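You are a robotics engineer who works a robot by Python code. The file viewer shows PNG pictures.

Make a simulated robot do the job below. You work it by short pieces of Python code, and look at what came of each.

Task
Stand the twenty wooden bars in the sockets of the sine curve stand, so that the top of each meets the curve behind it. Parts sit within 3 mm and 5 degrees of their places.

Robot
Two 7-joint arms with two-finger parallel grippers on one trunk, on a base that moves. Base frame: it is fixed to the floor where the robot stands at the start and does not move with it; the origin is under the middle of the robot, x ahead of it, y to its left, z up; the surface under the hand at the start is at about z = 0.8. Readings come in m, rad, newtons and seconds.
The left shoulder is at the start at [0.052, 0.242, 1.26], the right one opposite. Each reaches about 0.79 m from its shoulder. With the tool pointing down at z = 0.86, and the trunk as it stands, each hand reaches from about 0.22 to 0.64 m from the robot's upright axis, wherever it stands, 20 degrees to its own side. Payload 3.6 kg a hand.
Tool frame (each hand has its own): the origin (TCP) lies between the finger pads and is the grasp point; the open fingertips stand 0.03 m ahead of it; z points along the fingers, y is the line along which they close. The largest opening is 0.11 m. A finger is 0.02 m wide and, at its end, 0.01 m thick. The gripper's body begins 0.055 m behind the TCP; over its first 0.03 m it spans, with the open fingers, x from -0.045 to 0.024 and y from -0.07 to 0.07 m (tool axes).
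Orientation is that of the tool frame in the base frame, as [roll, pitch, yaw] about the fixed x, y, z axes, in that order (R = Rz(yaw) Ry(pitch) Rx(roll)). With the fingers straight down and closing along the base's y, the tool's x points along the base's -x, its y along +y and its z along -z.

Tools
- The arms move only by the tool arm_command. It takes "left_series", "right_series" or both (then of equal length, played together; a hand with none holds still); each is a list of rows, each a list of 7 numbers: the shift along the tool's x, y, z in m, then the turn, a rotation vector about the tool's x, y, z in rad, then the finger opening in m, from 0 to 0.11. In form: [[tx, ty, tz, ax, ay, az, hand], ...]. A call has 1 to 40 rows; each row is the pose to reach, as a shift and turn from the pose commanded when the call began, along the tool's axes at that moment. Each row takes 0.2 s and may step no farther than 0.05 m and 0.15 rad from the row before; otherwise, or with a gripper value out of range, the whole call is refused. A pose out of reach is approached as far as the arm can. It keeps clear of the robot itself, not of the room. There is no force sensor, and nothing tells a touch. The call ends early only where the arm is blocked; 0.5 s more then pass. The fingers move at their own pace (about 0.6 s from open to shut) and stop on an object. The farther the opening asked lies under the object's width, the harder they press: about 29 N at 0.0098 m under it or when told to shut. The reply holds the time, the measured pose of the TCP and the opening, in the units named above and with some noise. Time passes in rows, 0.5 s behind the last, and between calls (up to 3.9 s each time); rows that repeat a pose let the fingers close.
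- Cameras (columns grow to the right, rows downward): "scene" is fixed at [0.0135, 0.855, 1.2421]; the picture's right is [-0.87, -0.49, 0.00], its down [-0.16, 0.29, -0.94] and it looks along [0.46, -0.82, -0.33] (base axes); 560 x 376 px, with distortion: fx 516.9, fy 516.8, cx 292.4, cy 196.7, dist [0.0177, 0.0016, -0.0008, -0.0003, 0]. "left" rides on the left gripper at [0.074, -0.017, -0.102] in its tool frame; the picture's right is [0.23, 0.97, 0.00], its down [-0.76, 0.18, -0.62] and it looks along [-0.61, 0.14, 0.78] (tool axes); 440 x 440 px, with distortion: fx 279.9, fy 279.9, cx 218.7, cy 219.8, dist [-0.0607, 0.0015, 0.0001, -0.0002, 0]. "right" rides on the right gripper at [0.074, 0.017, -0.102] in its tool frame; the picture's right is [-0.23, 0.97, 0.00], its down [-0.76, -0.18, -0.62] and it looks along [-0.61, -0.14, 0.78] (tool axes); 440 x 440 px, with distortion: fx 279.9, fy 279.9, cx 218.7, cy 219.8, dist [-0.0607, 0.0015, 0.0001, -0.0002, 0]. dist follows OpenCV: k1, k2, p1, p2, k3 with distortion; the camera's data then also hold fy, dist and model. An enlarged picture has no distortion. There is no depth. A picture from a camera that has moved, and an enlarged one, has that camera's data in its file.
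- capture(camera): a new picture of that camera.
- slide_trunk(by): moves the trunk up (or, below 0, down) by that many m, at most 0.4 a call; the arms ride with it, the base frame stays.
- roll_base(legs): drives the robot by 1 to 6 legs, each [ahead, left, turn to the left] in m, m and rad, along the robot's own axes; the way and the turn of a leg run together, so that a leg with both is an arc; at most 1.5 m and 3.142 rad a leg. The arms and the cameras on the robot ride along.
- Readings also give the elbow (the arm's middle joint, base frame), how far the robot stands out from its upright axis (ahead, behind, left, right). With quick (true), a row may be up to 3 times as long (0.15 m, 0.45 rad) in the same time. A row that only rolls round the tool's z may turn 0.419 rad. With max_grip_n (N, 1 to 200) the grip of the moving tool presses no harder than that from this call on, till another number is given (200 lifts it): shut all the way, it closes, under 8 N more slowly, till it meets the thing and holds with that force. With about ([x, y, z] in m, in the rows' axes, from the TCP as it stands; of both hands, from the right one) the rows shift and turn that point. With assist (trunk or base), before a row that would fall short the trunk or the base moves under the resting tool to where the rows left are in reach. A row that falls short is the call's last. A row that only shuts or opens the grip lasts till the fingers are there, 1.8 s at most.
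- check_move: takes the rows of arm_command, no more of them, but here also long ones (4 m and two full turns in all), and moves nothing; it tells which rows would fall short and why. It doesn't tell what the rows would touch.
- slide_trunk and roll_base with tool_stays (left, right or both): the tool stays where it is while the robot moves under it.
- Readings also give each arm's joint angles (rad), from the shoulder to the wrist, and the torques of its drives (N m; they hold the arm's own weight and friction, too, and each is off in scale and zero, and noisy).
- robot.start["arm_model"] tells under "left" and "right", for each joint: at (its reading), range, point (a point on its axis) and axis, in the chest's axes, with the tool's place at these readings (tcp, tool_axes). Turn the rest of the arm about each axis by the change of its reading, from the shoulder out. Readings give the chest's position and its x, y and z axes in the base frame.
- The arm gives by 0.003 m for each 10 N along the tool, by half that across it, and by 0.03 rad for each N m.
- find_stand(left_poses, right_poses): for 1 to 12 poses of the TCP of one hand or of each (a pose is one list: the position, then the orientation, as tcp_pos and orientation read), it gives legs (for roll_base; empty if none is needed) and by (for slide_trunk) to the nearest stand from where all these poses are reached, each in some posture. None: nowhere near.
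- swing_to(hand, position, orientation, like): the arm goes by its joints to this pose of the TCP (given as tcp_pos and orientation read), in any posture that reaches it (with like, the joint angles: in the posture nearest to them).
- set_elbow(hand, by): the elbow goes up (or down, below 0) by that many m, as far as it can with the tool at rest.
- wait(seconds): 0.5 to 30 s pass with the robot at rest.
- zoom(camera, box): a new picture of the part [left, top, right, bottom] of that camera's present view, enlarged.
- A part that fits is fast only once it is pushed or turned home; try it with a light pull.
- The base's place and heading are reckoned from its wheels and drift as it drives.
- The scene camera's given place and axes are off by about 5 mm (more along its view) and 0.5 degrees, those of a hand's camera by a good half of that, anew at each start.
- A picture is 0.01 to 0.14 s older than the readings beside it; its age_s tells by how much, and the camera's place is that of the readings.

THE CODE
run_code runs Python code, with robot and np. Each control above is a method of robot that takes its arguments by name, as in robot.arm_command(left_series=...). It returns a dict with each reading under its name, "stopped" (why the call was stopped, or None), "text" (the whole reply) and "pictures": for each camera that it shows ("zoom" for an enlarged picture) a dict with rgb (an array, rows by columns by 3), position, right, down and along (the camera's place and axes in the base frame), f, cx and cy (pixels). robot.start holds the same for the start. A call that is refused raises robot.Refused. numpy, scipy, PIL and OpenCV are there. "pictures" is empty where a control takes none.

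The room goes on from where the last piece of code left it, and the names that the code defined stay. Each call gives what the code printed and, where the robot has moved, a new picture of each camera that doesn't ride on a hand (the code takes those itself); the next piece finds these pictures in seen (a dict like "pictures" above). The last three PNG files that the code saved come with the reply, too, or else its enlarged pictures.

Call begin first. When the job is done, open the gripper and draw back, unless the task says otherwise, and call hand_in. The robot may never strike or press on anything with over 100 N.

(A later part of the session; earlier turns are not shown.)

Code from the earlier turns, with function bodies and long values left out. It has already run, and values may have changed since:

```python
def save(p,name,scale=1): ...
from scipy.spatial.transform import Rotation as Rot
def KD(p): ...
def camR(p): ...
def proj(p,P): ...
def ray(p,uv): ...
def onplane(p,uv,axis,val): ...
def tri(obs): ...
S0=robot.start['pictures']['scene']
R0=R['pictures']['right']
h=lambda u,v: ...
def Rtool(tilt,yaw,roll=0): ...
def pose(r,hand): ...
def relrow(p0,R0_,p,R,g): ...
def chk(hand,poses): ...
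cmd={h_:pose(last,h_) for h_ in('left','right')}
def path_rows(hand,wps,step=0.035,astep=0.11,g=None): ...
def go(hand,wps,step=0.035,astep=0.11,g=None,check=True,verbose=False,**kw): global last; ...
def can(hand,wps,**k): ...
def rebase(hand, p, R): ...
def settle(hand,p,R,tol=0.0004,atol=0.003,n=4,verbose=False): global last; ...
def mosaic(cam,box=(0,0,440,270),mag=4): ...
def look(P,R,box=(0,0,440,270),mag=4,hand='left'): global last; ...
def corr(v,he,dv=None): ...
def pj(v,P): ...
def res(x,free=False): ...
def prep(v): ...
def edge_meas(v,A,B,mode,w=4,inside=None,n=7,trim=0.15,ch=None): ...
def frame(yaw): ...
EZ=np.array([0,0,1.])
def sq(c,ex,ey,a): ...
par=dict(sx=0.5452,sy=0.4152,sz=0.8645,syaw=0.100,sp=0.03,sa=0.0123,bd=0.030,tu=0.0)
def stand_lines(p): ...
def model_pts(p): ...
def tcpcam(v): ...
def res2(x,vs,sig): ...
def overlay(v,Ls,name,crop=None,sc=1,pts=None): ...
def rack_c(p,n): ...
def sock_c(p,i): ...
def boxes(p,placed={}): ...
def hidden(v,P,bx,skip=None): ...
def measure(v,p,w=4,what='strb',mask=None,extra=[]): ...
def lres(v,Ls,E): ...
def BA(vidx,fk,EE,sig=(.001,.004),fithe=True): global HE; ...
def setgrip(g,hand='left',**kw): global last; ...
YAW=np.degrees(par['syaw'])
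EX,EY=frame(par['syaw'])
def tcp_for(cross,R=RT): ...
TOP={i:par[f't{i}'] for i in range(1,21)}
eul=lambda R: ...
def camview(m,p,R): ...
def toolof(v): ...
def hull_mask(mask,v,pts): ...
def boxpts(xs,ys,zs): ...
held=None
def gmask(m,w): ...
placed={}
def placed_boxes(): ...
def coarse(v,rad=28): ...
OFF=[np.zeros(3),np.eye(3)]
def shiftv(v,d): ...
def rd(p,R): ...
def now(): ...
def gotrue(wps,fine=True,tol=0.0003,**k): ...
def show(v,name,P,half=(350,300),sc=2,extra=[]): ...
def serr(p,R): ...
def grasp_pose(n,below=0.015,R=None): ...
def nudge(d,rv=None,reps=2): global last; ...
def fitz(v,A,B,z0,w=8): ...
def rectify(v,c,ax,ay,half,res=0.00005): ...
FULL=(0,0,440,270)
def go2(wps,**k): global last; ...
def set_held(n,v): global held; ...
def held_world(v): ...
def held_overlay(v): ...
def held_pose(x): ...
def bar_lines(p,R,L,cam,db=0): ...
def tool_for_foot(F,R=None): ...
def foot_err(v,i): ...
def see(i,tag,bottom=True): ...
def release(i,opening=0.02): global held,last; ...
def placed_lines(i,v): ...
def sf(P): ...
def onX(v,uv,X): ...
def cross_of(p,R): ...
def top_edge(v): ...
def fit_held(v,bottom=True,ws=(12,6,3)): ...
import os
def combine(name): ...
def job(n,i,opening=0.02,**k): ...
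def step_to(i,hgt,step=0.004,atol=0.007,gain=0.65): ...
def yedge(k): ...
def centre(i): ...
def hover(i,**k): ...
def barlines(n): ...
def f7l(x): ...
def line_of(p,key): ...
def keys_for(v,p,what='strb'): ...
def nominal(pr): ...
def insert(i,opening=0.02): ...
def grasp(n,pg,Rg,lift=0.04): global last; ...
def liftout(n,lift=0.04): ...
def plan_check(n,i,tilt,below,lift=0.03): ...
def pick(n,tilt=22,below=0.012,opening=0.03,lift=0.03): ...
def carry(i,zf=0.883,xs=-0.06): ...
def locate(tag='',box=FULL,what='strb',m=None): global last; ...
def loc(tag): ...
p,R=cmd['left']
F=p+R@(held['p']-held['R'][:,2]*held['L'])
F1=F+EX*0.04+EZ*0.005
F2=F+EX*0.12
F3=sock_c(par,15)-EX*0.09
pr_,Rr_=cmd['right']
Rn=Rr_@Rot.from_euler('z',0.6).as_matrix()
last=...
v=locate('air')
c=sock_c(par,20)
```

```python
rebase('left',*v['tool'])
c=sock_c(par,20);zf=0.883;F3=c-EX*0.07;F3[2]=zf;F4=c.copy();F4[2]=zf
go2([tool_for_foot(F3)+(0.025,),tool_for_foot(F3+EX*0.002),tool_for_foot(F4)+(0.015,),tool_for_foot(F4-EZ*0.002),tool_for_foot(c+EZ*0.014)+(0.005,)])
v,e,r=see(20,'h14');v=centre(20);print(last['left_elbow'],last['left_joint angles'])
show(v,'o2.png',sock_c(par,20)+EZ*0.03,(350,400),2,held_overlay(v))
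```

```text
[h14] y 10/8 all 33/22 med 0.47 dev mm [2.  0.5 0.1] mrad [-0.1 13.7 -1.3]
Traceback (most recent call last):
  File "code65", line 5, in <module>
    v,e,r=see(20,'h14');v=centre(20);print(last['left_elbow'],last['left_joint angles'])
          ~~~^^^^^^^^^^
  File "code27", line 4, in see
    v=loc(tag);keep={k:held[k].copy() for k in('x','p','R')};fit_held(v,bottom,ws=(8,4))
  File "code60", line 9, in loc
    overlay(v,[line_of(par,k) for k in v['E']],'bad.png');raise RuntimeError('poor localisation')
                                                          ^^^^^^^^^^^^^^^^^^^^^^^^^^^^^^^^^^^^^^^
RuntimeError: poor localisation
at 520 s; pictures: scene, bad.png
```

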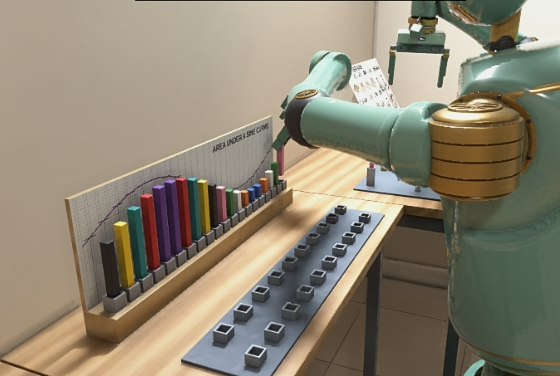

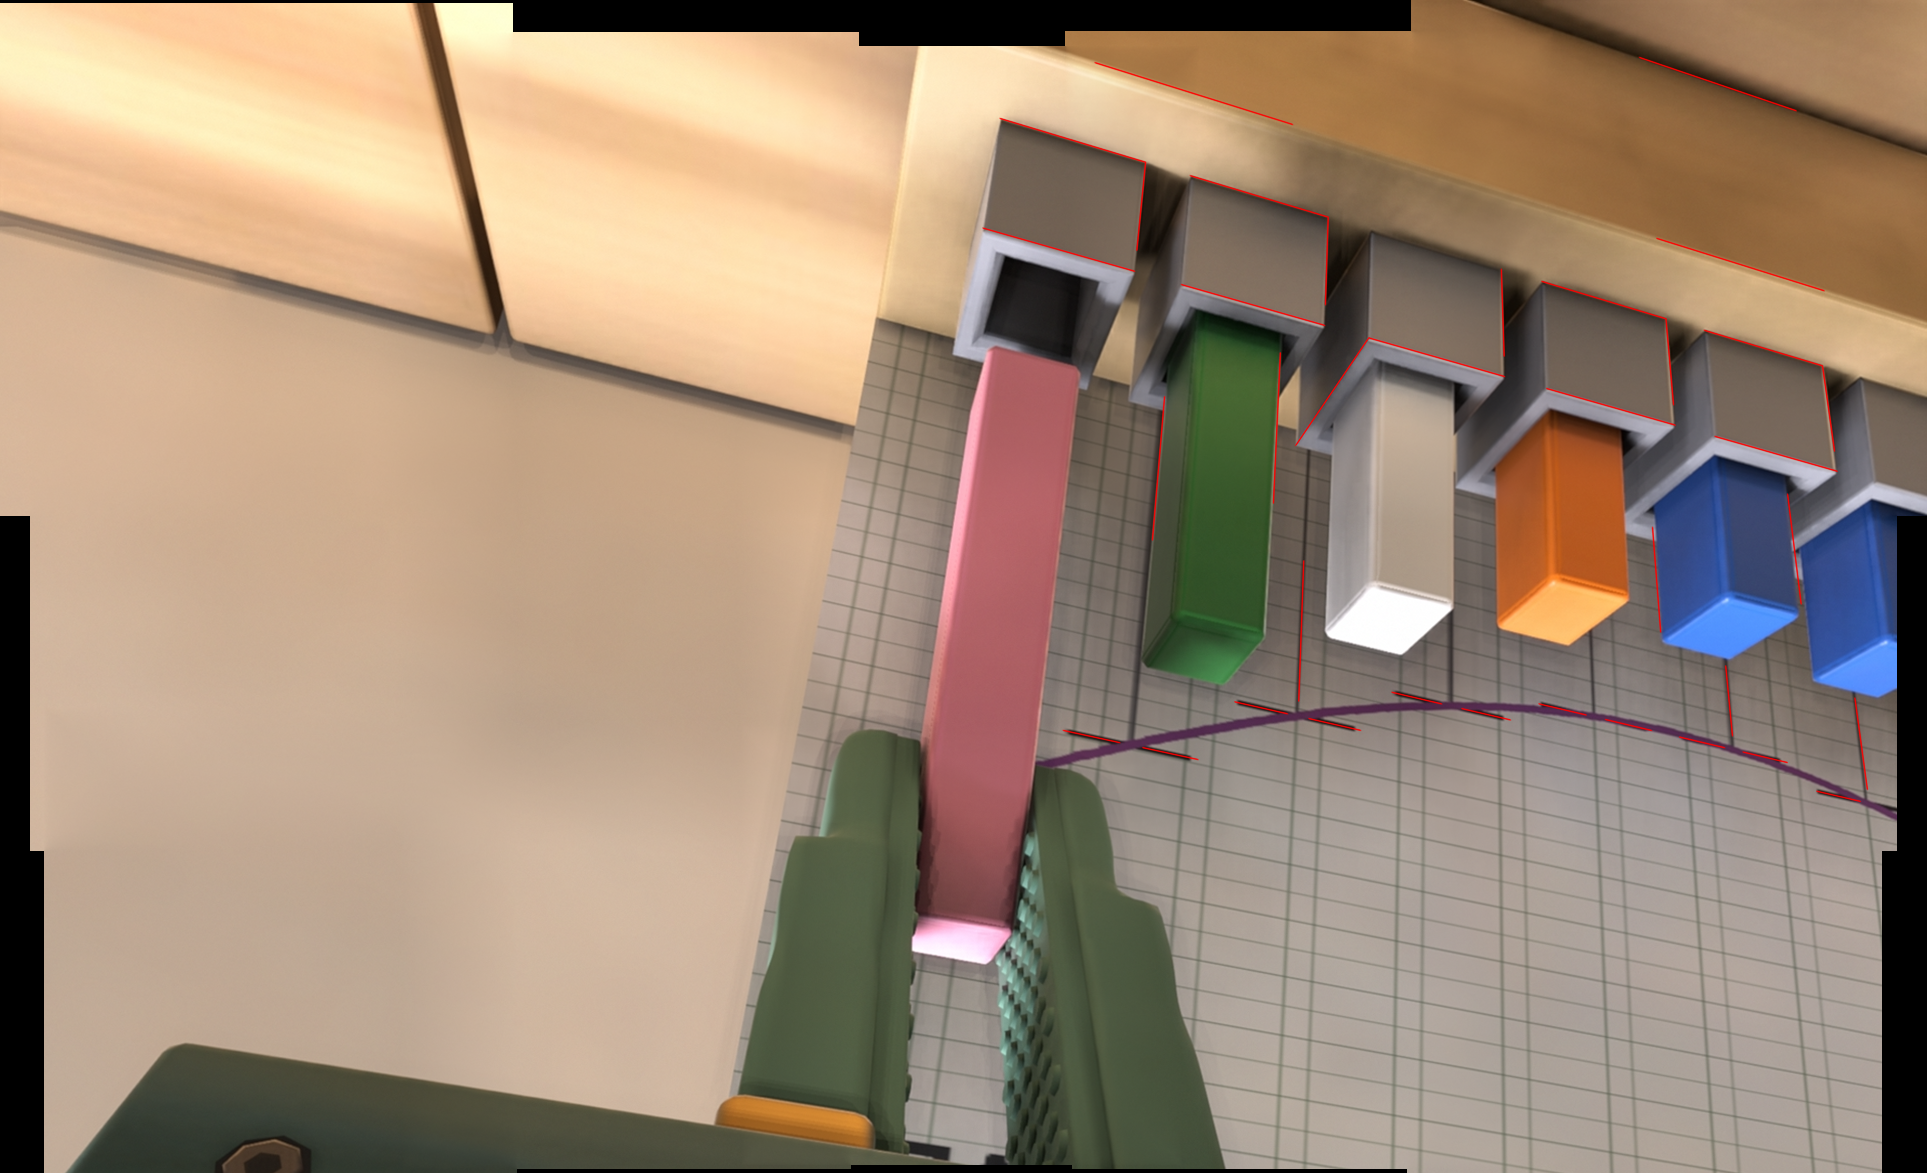

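```python
os.remove('bad.png');_locA=loc
def loc(tag):
    v=locate(tag,box=FULL);pr,Rr=pose(last,'left');dev=v['tool'][0]-pr-nominal(pr)[0]
    if not v['ok'] and len(v['E'])>=24 and abs(dev-np.array([.0015,.0005,.0004])).max()<0.002:
        v['ok']=True;OFF[0]=v['tool'][0]-pr;OFF[1]=v['tool'][1]@Rr.T;print('   accepted on agreement')
    if not v['ok']:
        overlay(v,[line_of(par,k) for k in v['E']],'bad.png');raise RuntimeError('poor localisation')
    rebase('left',*v['tool']);return v
v,e,r=see(20,'h14');v=centre(20);print(last['left_elbow'],last['left_joint angles'])
show(v,'o2.png',sock_c(par,20)+EZ*0.03,(350,400),2,held_overlay(v))
```

```text
[h14] y 10/8 all 33/22 med 0.47 dev mm [2.  0.5 0.1] mrad [-0.1 13.7 -1.3]
   accepted on agreement
  held 6 False res 3.7 pitch -6.5 foot moved [ 0.5 -0.  -0. ]
  FOOT mm [ 1.04 -0.22 13.6 ] tilt mrad [ 3.8 11.9  1.1] slip [ 0.8 -0.   0. ]
[h7] y 9/10 all 32/18 med 0.41 dev mm [2.6 2.4 1.1] mrad [-2.1 17.2 -0.2]
   accepted on agreement
  held 6 True res 2.4 pitch 5.2 foot moved [-0.4 -0.  -0.1]
  FOOT mm [-0.14  0.49  7.38] tilt mrad [-3.7  4.4 -2. ] slip [-0.1 -0.  -0. ]
[h3] y 11/4 all 33/18 med 0.36 dev mm [2.4 1.1 1.4] mrad [-3.8 15.7 -2.2]
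  held 6 True res 2.4 pitch 5.4 foot moved [-0.4 -0.  -0.1]
  FOOT mm [-0.69  0.45  2.51] tilt mrad [-4.   3.2 -2.8] slip [-0.1  0.  -0. ]
  top edge (-1.4, 64)
[0.3944, 0.1071, 1.0663] [1.728, -0.351, -1.347, 1.028, 1.401, -2.012, 2.049]
at 522 s; pictures: scene, o2.png
```

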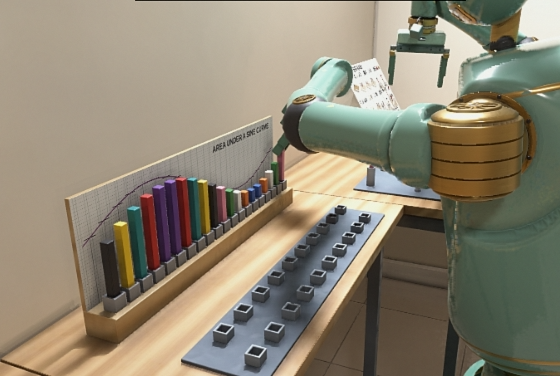

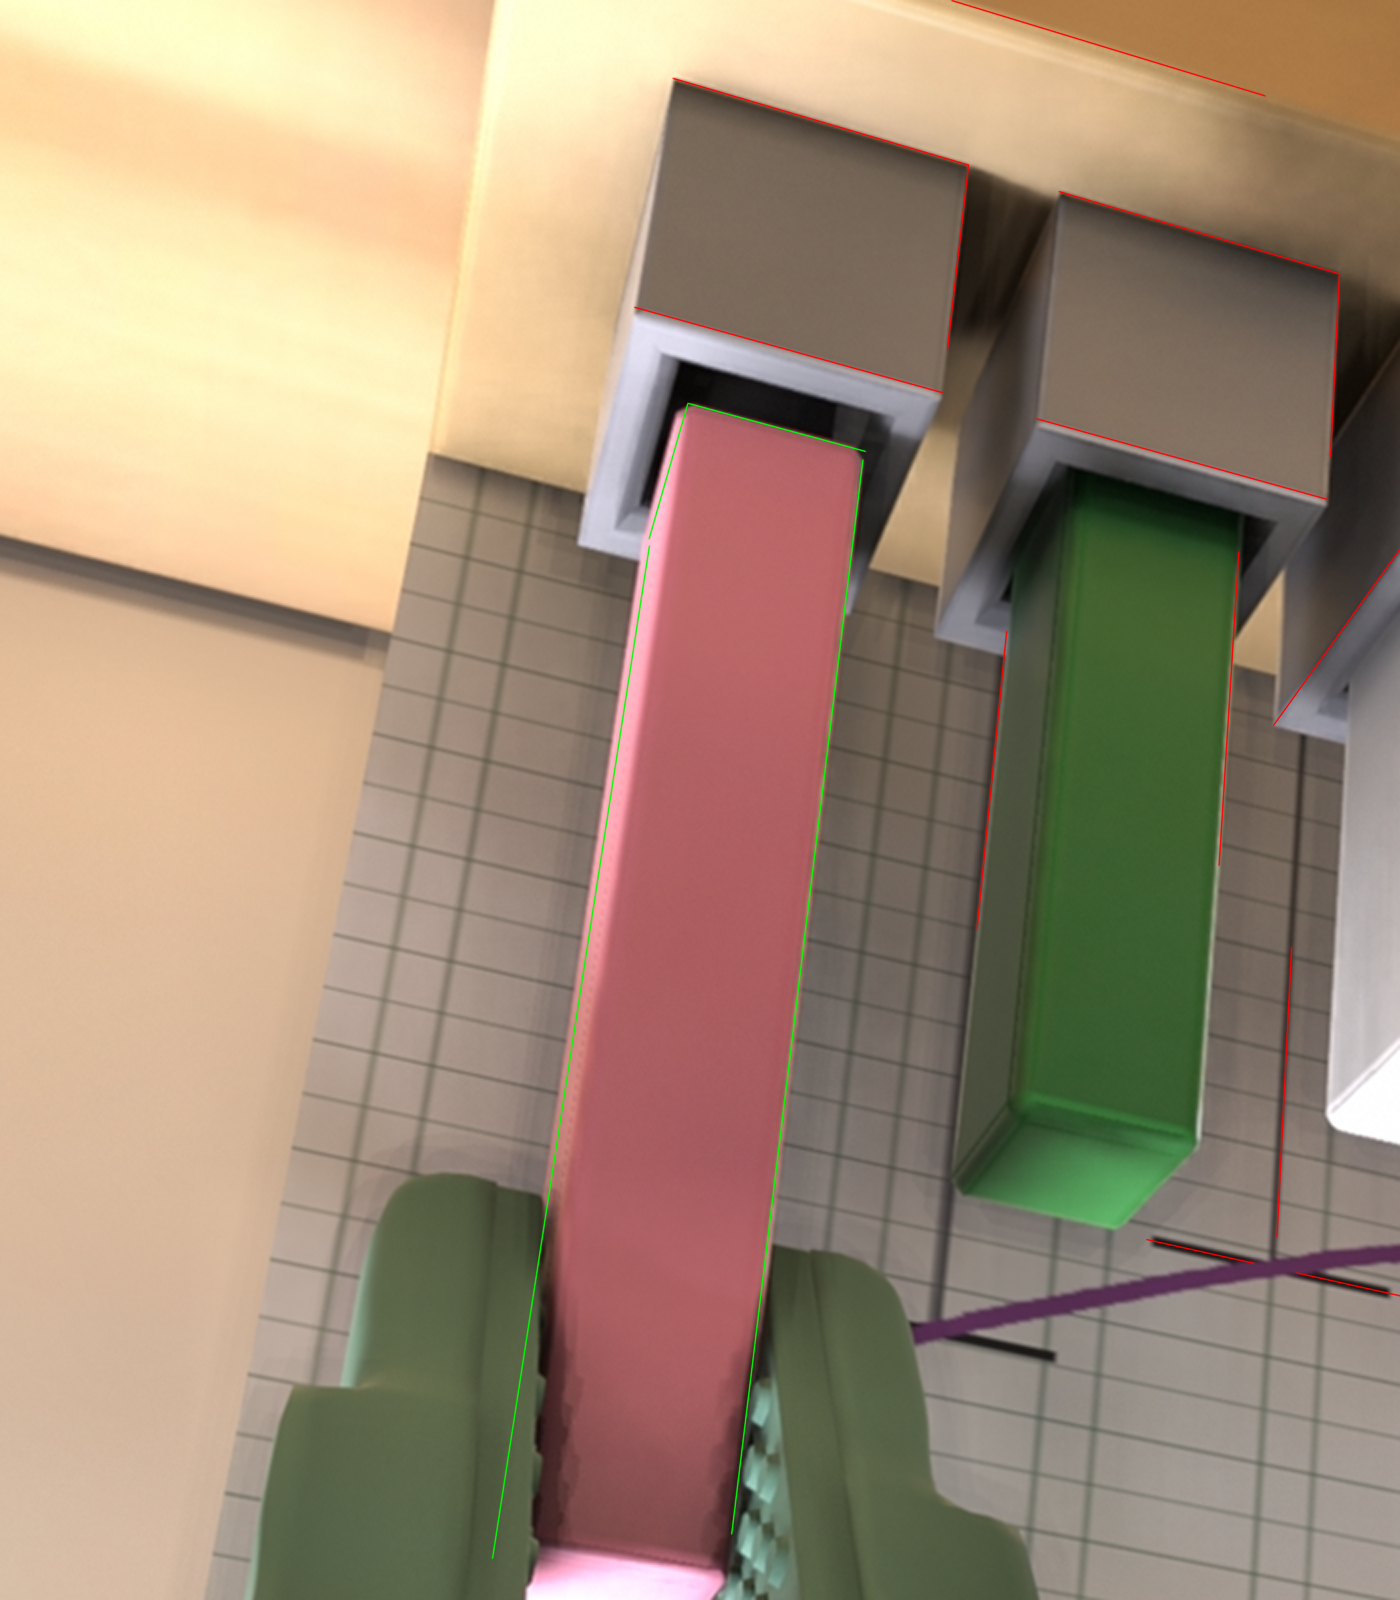

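```python
v=insert(20);combine('job20.png')
```

```text
[in5] y 9/3 all 31/23 med 0.40 dev mm [2.5 0.4 0.9] mrad [-2.5 16.4 -2.8]
  held 5 False res 1.7 pitch -6.9 foot moved [ 0.6 -0.   0. ]
  FOOT mm [ 0.31  0.13 -4.72] tilt mrad [-3.4  5.7 -3. ] slip [0.9 0.  0.1]
  top edge (-1.6, 66)
[seat] y 9/3 all 32/21 med 0.44 dev mm [ 1.2  0.5 -0.9] mrad [-4.4 19.5 -2.1]
  held 3 False res 2.2 pitch 11.2 foot moved [-0.9  0.   0. ]
  FOOT mm [  0.98  -0.71 -20.81] tilt mrad [-1.6  6.1 -2.8] slip [-0.6  0.   0.1]
[after] y 14/15 all 53/24 med 0.46 dev mm [ 1.1 -1.4  0.6] mrad [-0.1 10.9 -0.7]
   accepted on agreement
  elbow [0.3905, 0.1108, 1.0681] [1.73, -0.34, -1.339, 1.19, 1.518, -2.196, 2.248]
at 527 s; pictures: scene, job20.png
```

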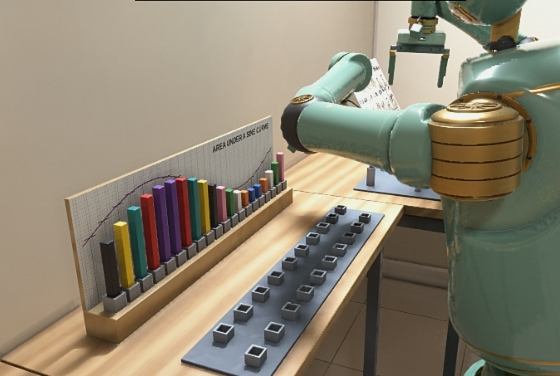

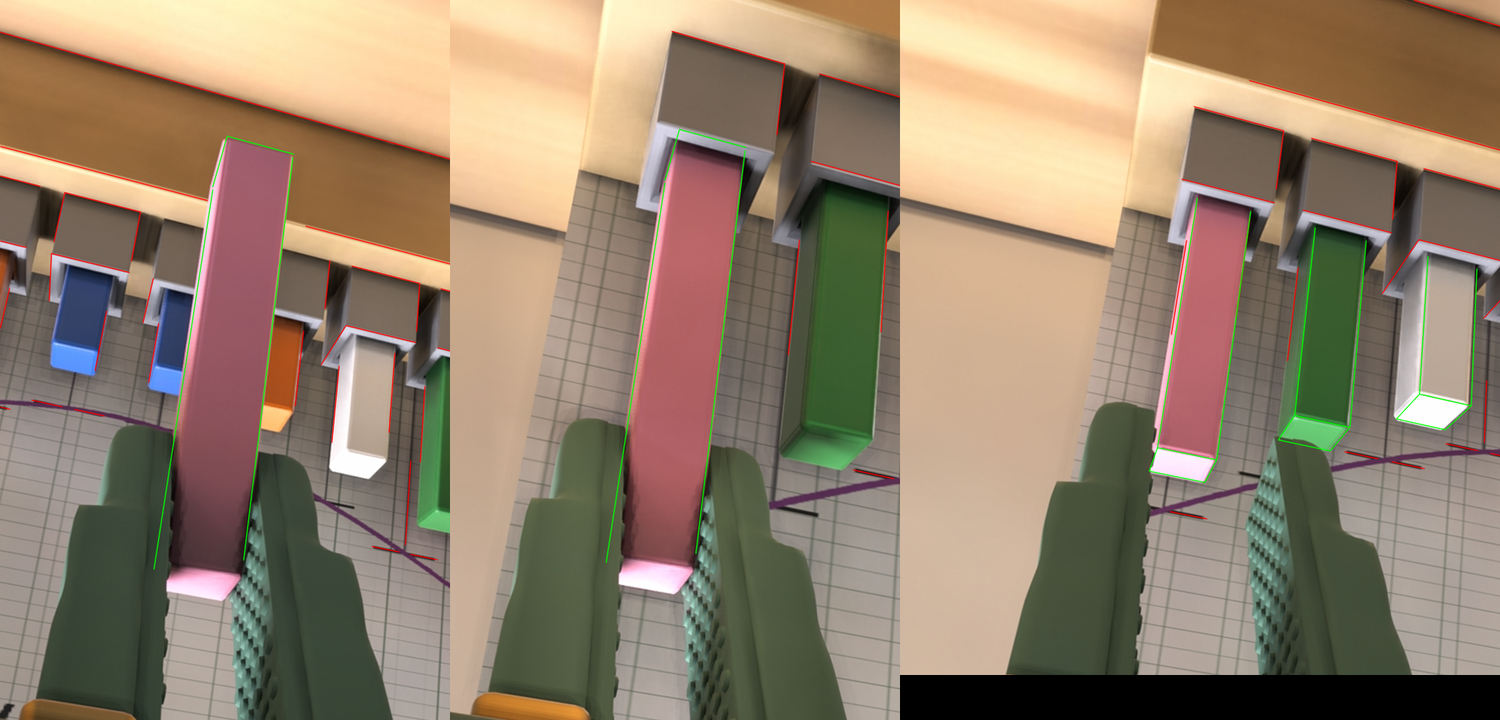

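```python
loc=_locA
p,R=cmd['left'];q=p-EX*0.07+EZ*0.03;go2([(q,R,0.02),(q+EY*0.1,R,0.025)])
last=robot.slide_trunk(by=0.17,tool_stays='left');print(last['stopped'],last['chest position'],last['left_tcp_pos'],last['right_tcp_pos'])
OFF[0],OFF[1]=nominal(pose(last,'left')[0]);rebase('left',*now())
fin=[];R30=Rtool(25,YAW)
for k,(i,z) in enumerate(((17,1.0),(11,1.03),(4,1.05))):
    P=sock_c(par,i)-EX*0.10;P[2]=z
    go2([(P,R30,0.03)],g=0.11);last=robot.wait(seconds=0.5);v=locate('final');print(v['ok']);fin.append(v)
    if v['ok']: rebase('left',*v['tool'])
    overlay(v,[l for j in placed for l in placed_lines(j,v)[:4]],f'fin{k}.png')
res={}
for v in fin:
    for i in range(1,21):
        c=sock_c(par,i);c[2]=TOP[i]-0.0003;d=v['position']-c
        if abs(d@EY)>0.13: continue
        A,B=sq(c,EX,EY,0.0067)[2];uv=np.round(pj(v,np.array([A,B]))).astype(int)
        if (uv<0).any() or (uv>=[1927,1173]).any() or v['mask'][uv[:,1],uv[:,0]].any(): continue
        z=fitz(v,A,B,c[2],w=9)
        if z: res.setdefault(i,[]).append(round((z-c[2])*1e3,1))
print({i:[float(x) for x in res.get(i,[])] for i in range(1,21)})
```

```text
None [0.0333, 0.0009, 1.2585] [0.4733, -0.0652, 0.9958] [0.3824, -0.4501, 1.2623]
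[final] y 28/29 all 89/42 med 0.42 dev mm [1.  1.1 1.1] mrad [ 0.7  6.7 -0. ]
False
[final] y 39/39 all 130/63 med 0.36 dev mm [0.6 1.  1. ] mrad [ 1.2  2.  -0.9]
False
[final] y 26/16 all 89/62 med 0.45 dev mm [ 0.1 -0.1  0.9] mrad [ 0.1  2.4 -1.5]
True
{1: [0.3], 2: [0.4], 3: [0.3], 4: [0.2], 5: [0.4], 6: [0.2], 7: [], 8: [0.3], 9: [0.1], 10: [0.2], 11: [0.4], 12: [0.1], 13: [0.5], 14: [0.6, 0.3], 15: [0.5, 0.2], 16: [0.2], 17: [0.5], 18: [0.6], 19: [0.4], 20: []}
at 539 s; pictures: scene, fin0.png, fin1.png, fin2.png
```

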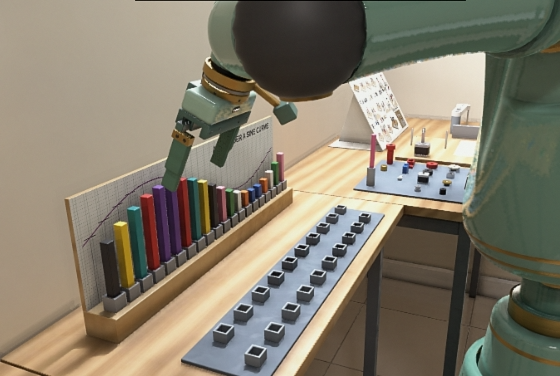

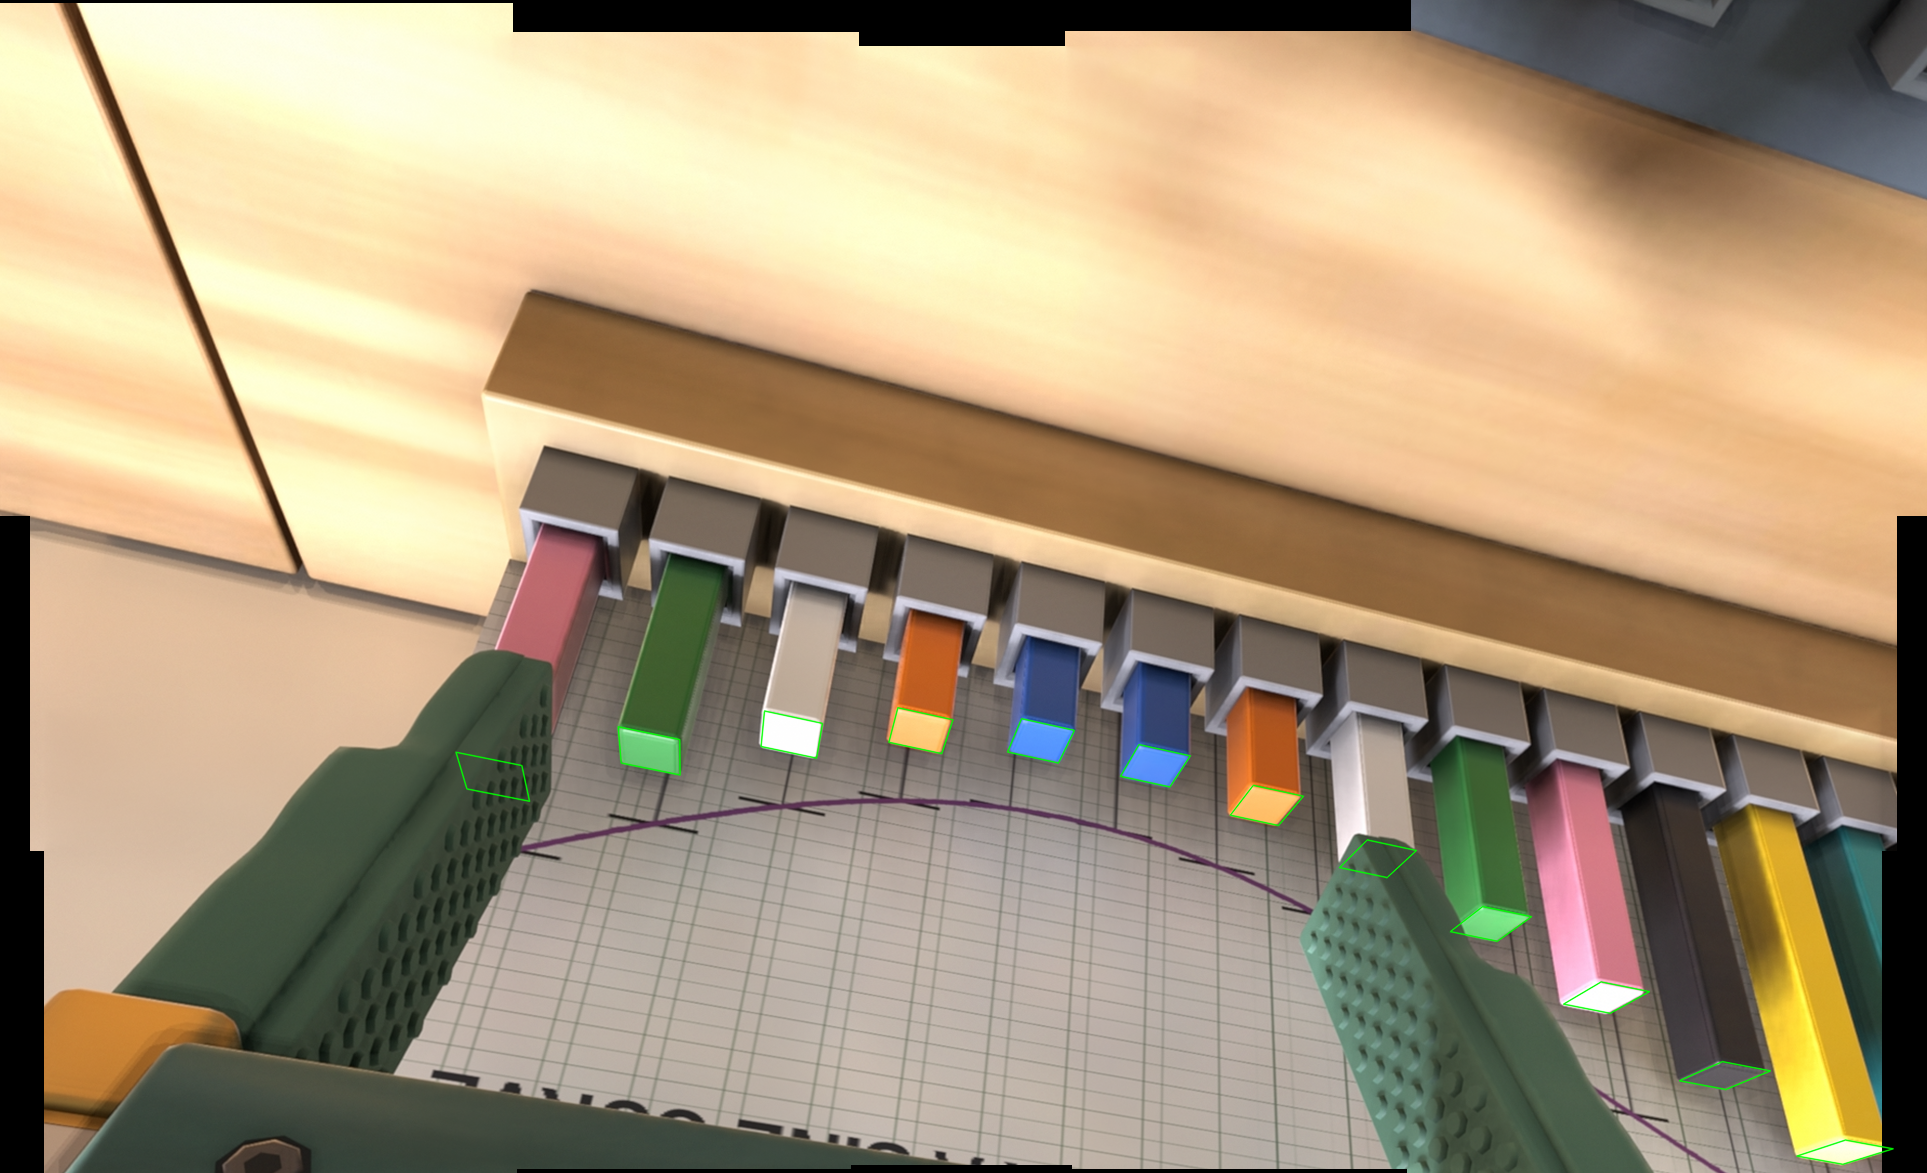

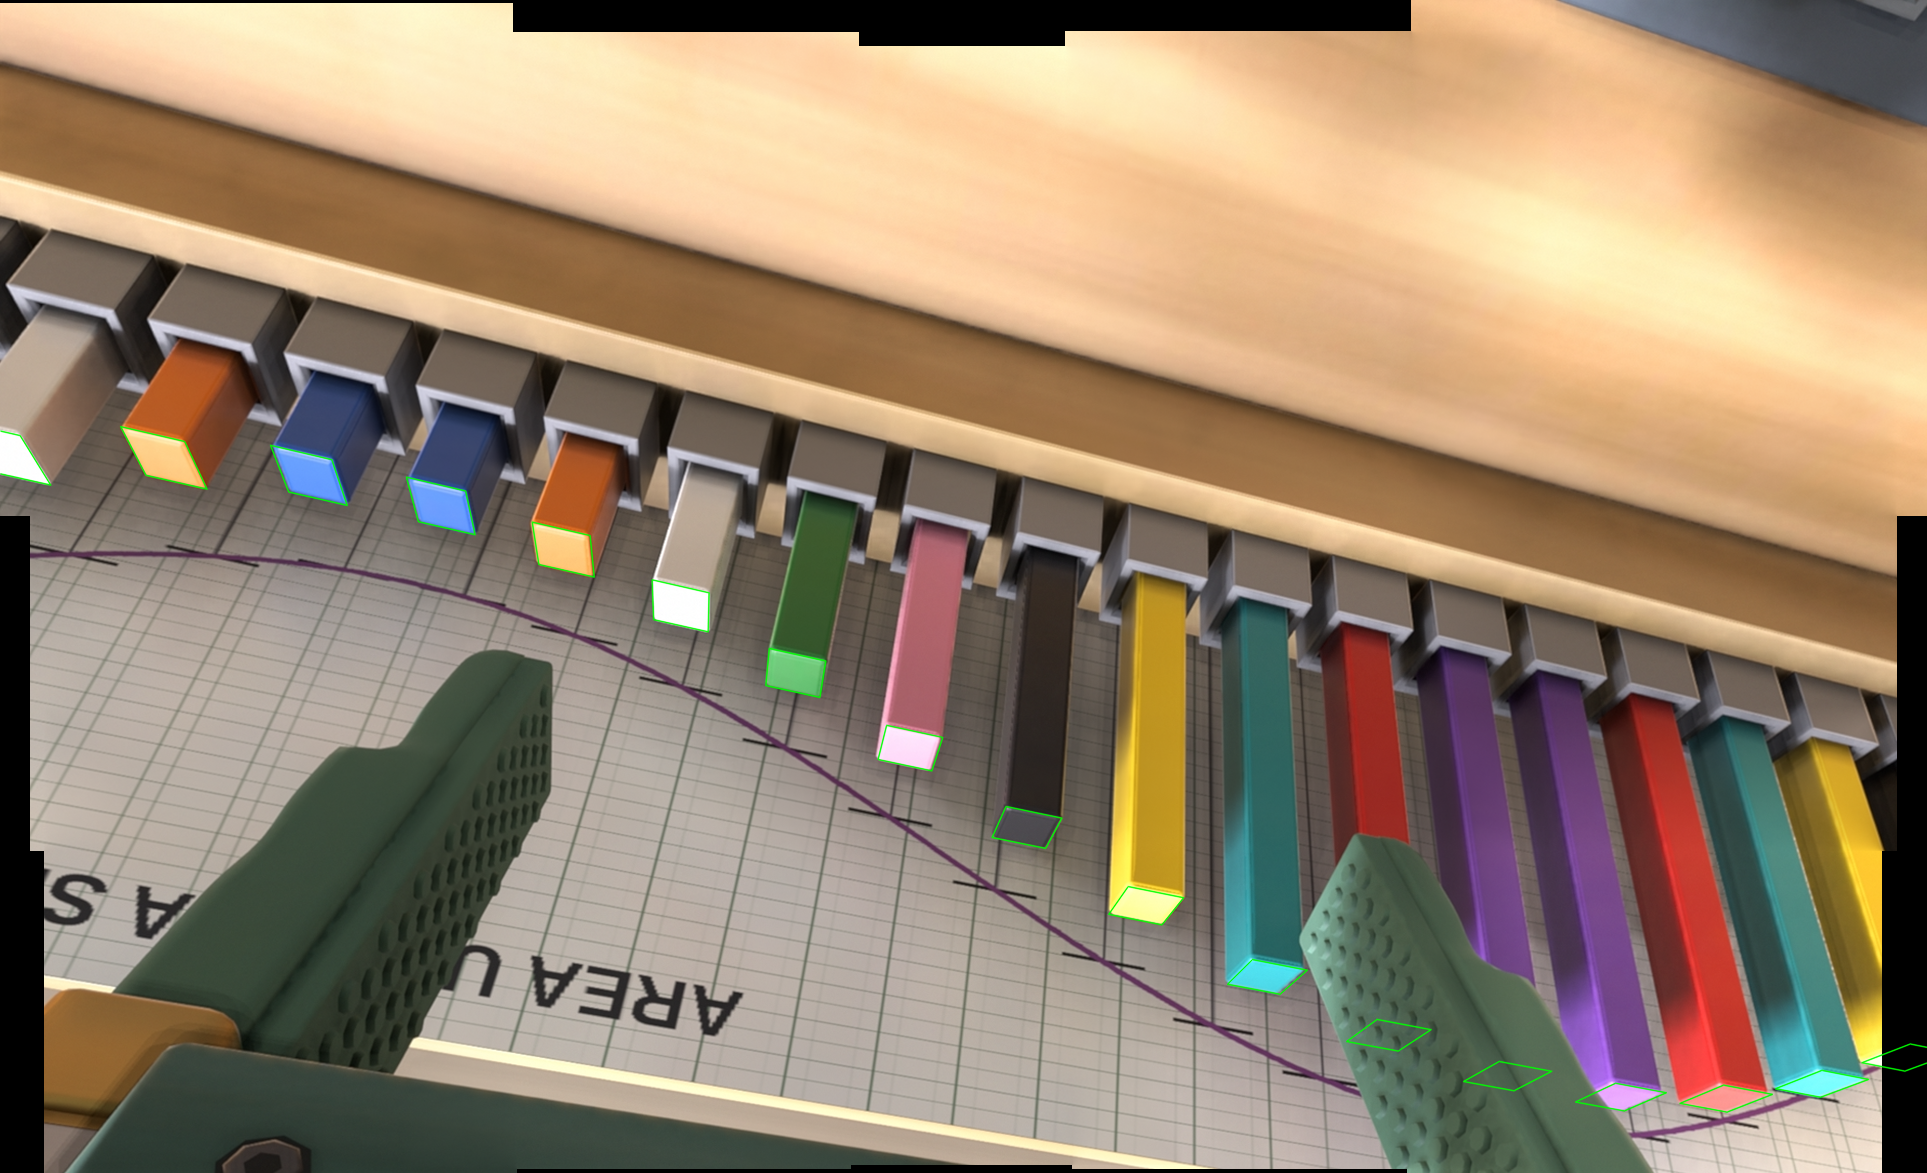

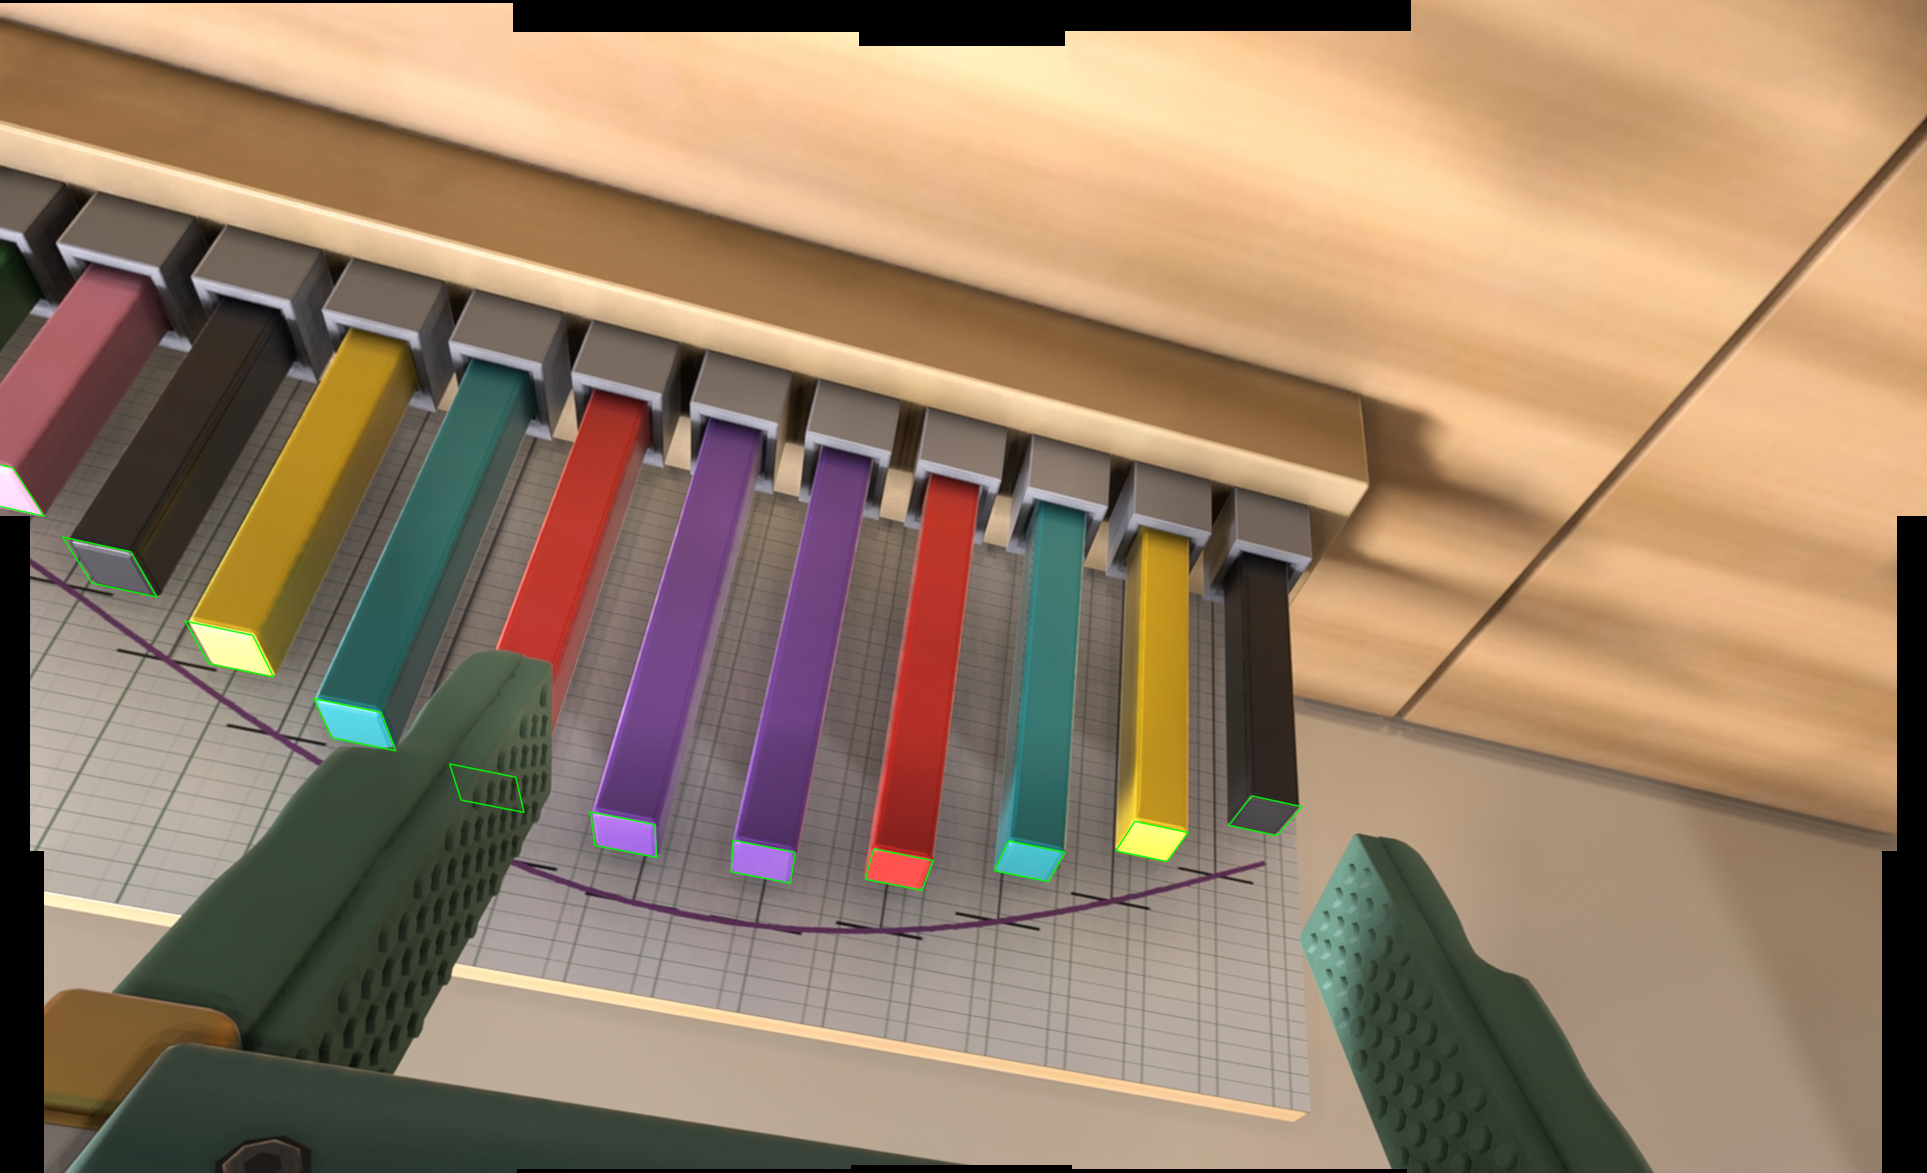

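```python
out={}
for i,z in((8,1.08),(19,1.06)):
    P=sock_c(par,i)-EX*0.12;P[2]=z
    go2([(P,R30,0.03)]);last=robot.wait(seconds=0.5);v=locate('final')
    for j in(7,20):
        c=sock_c(par,j);c[2]=TOP[j]-0.0003
        if abs((v['position']-c)@EY)<0.1:
            zz=fitz(v,*sq(c,EX,EY,0.0067)[2],c[2],w=9);out[j]=None if zz is None else round((zz-c[2])*1e3,1)
print(out)
go2([(np.array([0.42,0.12,1.15]),Rtool(10,YAW)),(np.array([0.38,0.33,1.21]),Rtool(0,0))])
last=robot.wait(seconds=2);print(last['left_tcp_pos'],last['left_gripper_width'],last['right_tcp_pos'],last['right_gripper_width'])
save(mosaic('scene',(50,50,490,376),3),'final.png')
```

```text
[final] y 41/41 all 136/70 med 0.34 dev mm [ 0.8 -0.3 -0.1] mrad [ 0.3  3.  -0.3]
[final] y 37/33 all 113/72 med 0.39 dev mm [1.6 1.5 0. ] mrad [ 0.8  0.9 -2.4]
{7: np.float64(0.3), 20: np.float64(0.2)}
[0.3816, 0.3267, 1.2091] 0.1098 [0.382, -0.4507, 1.2624] 0.11
at 550 s; pictures: scene, final.png
```

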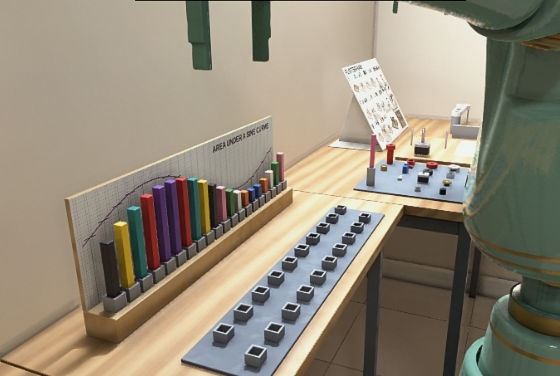

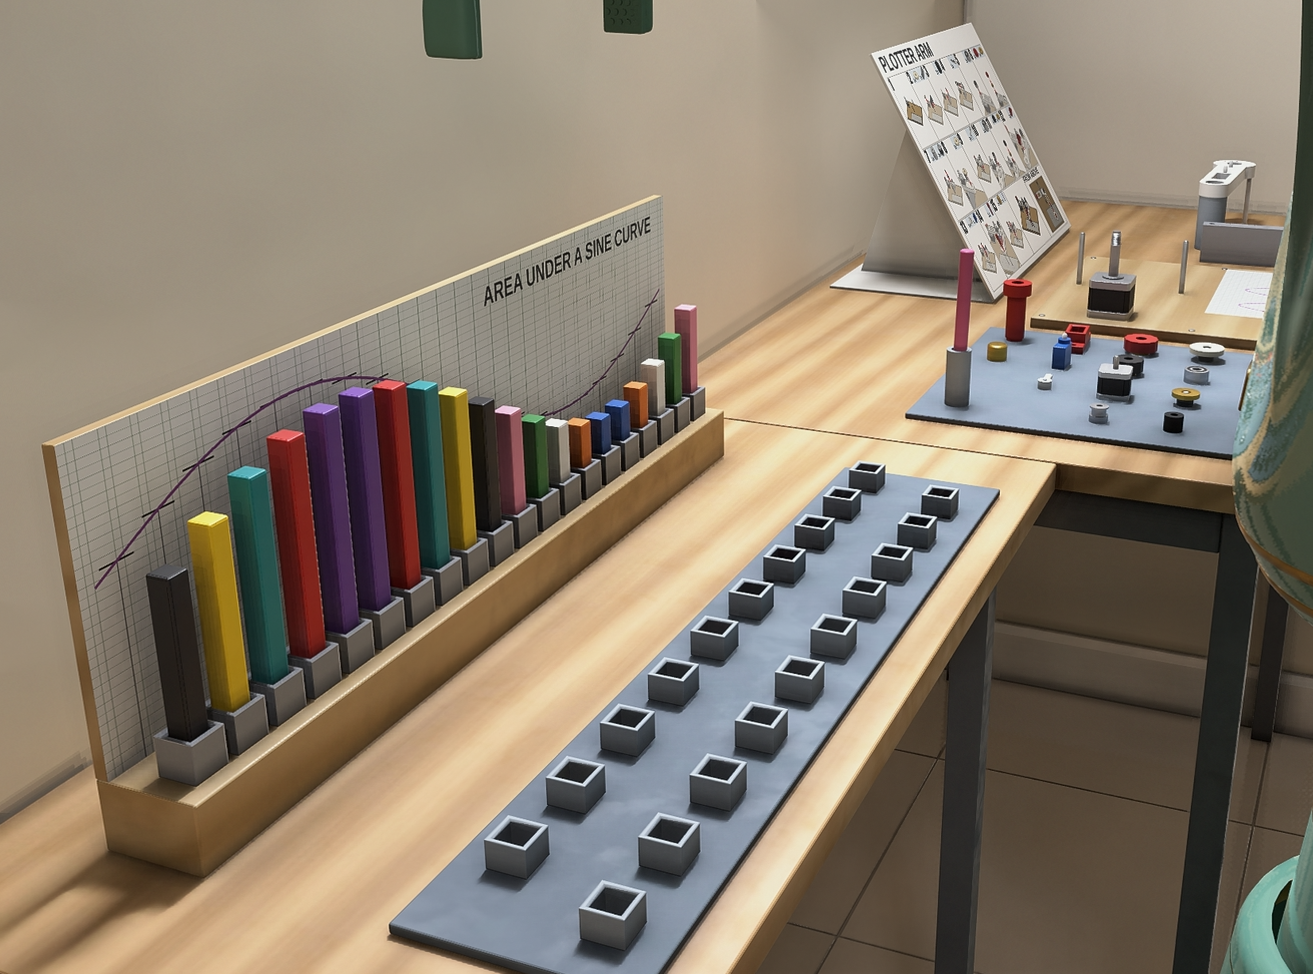

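Request:
hand_in()

```text
Handed in.
```

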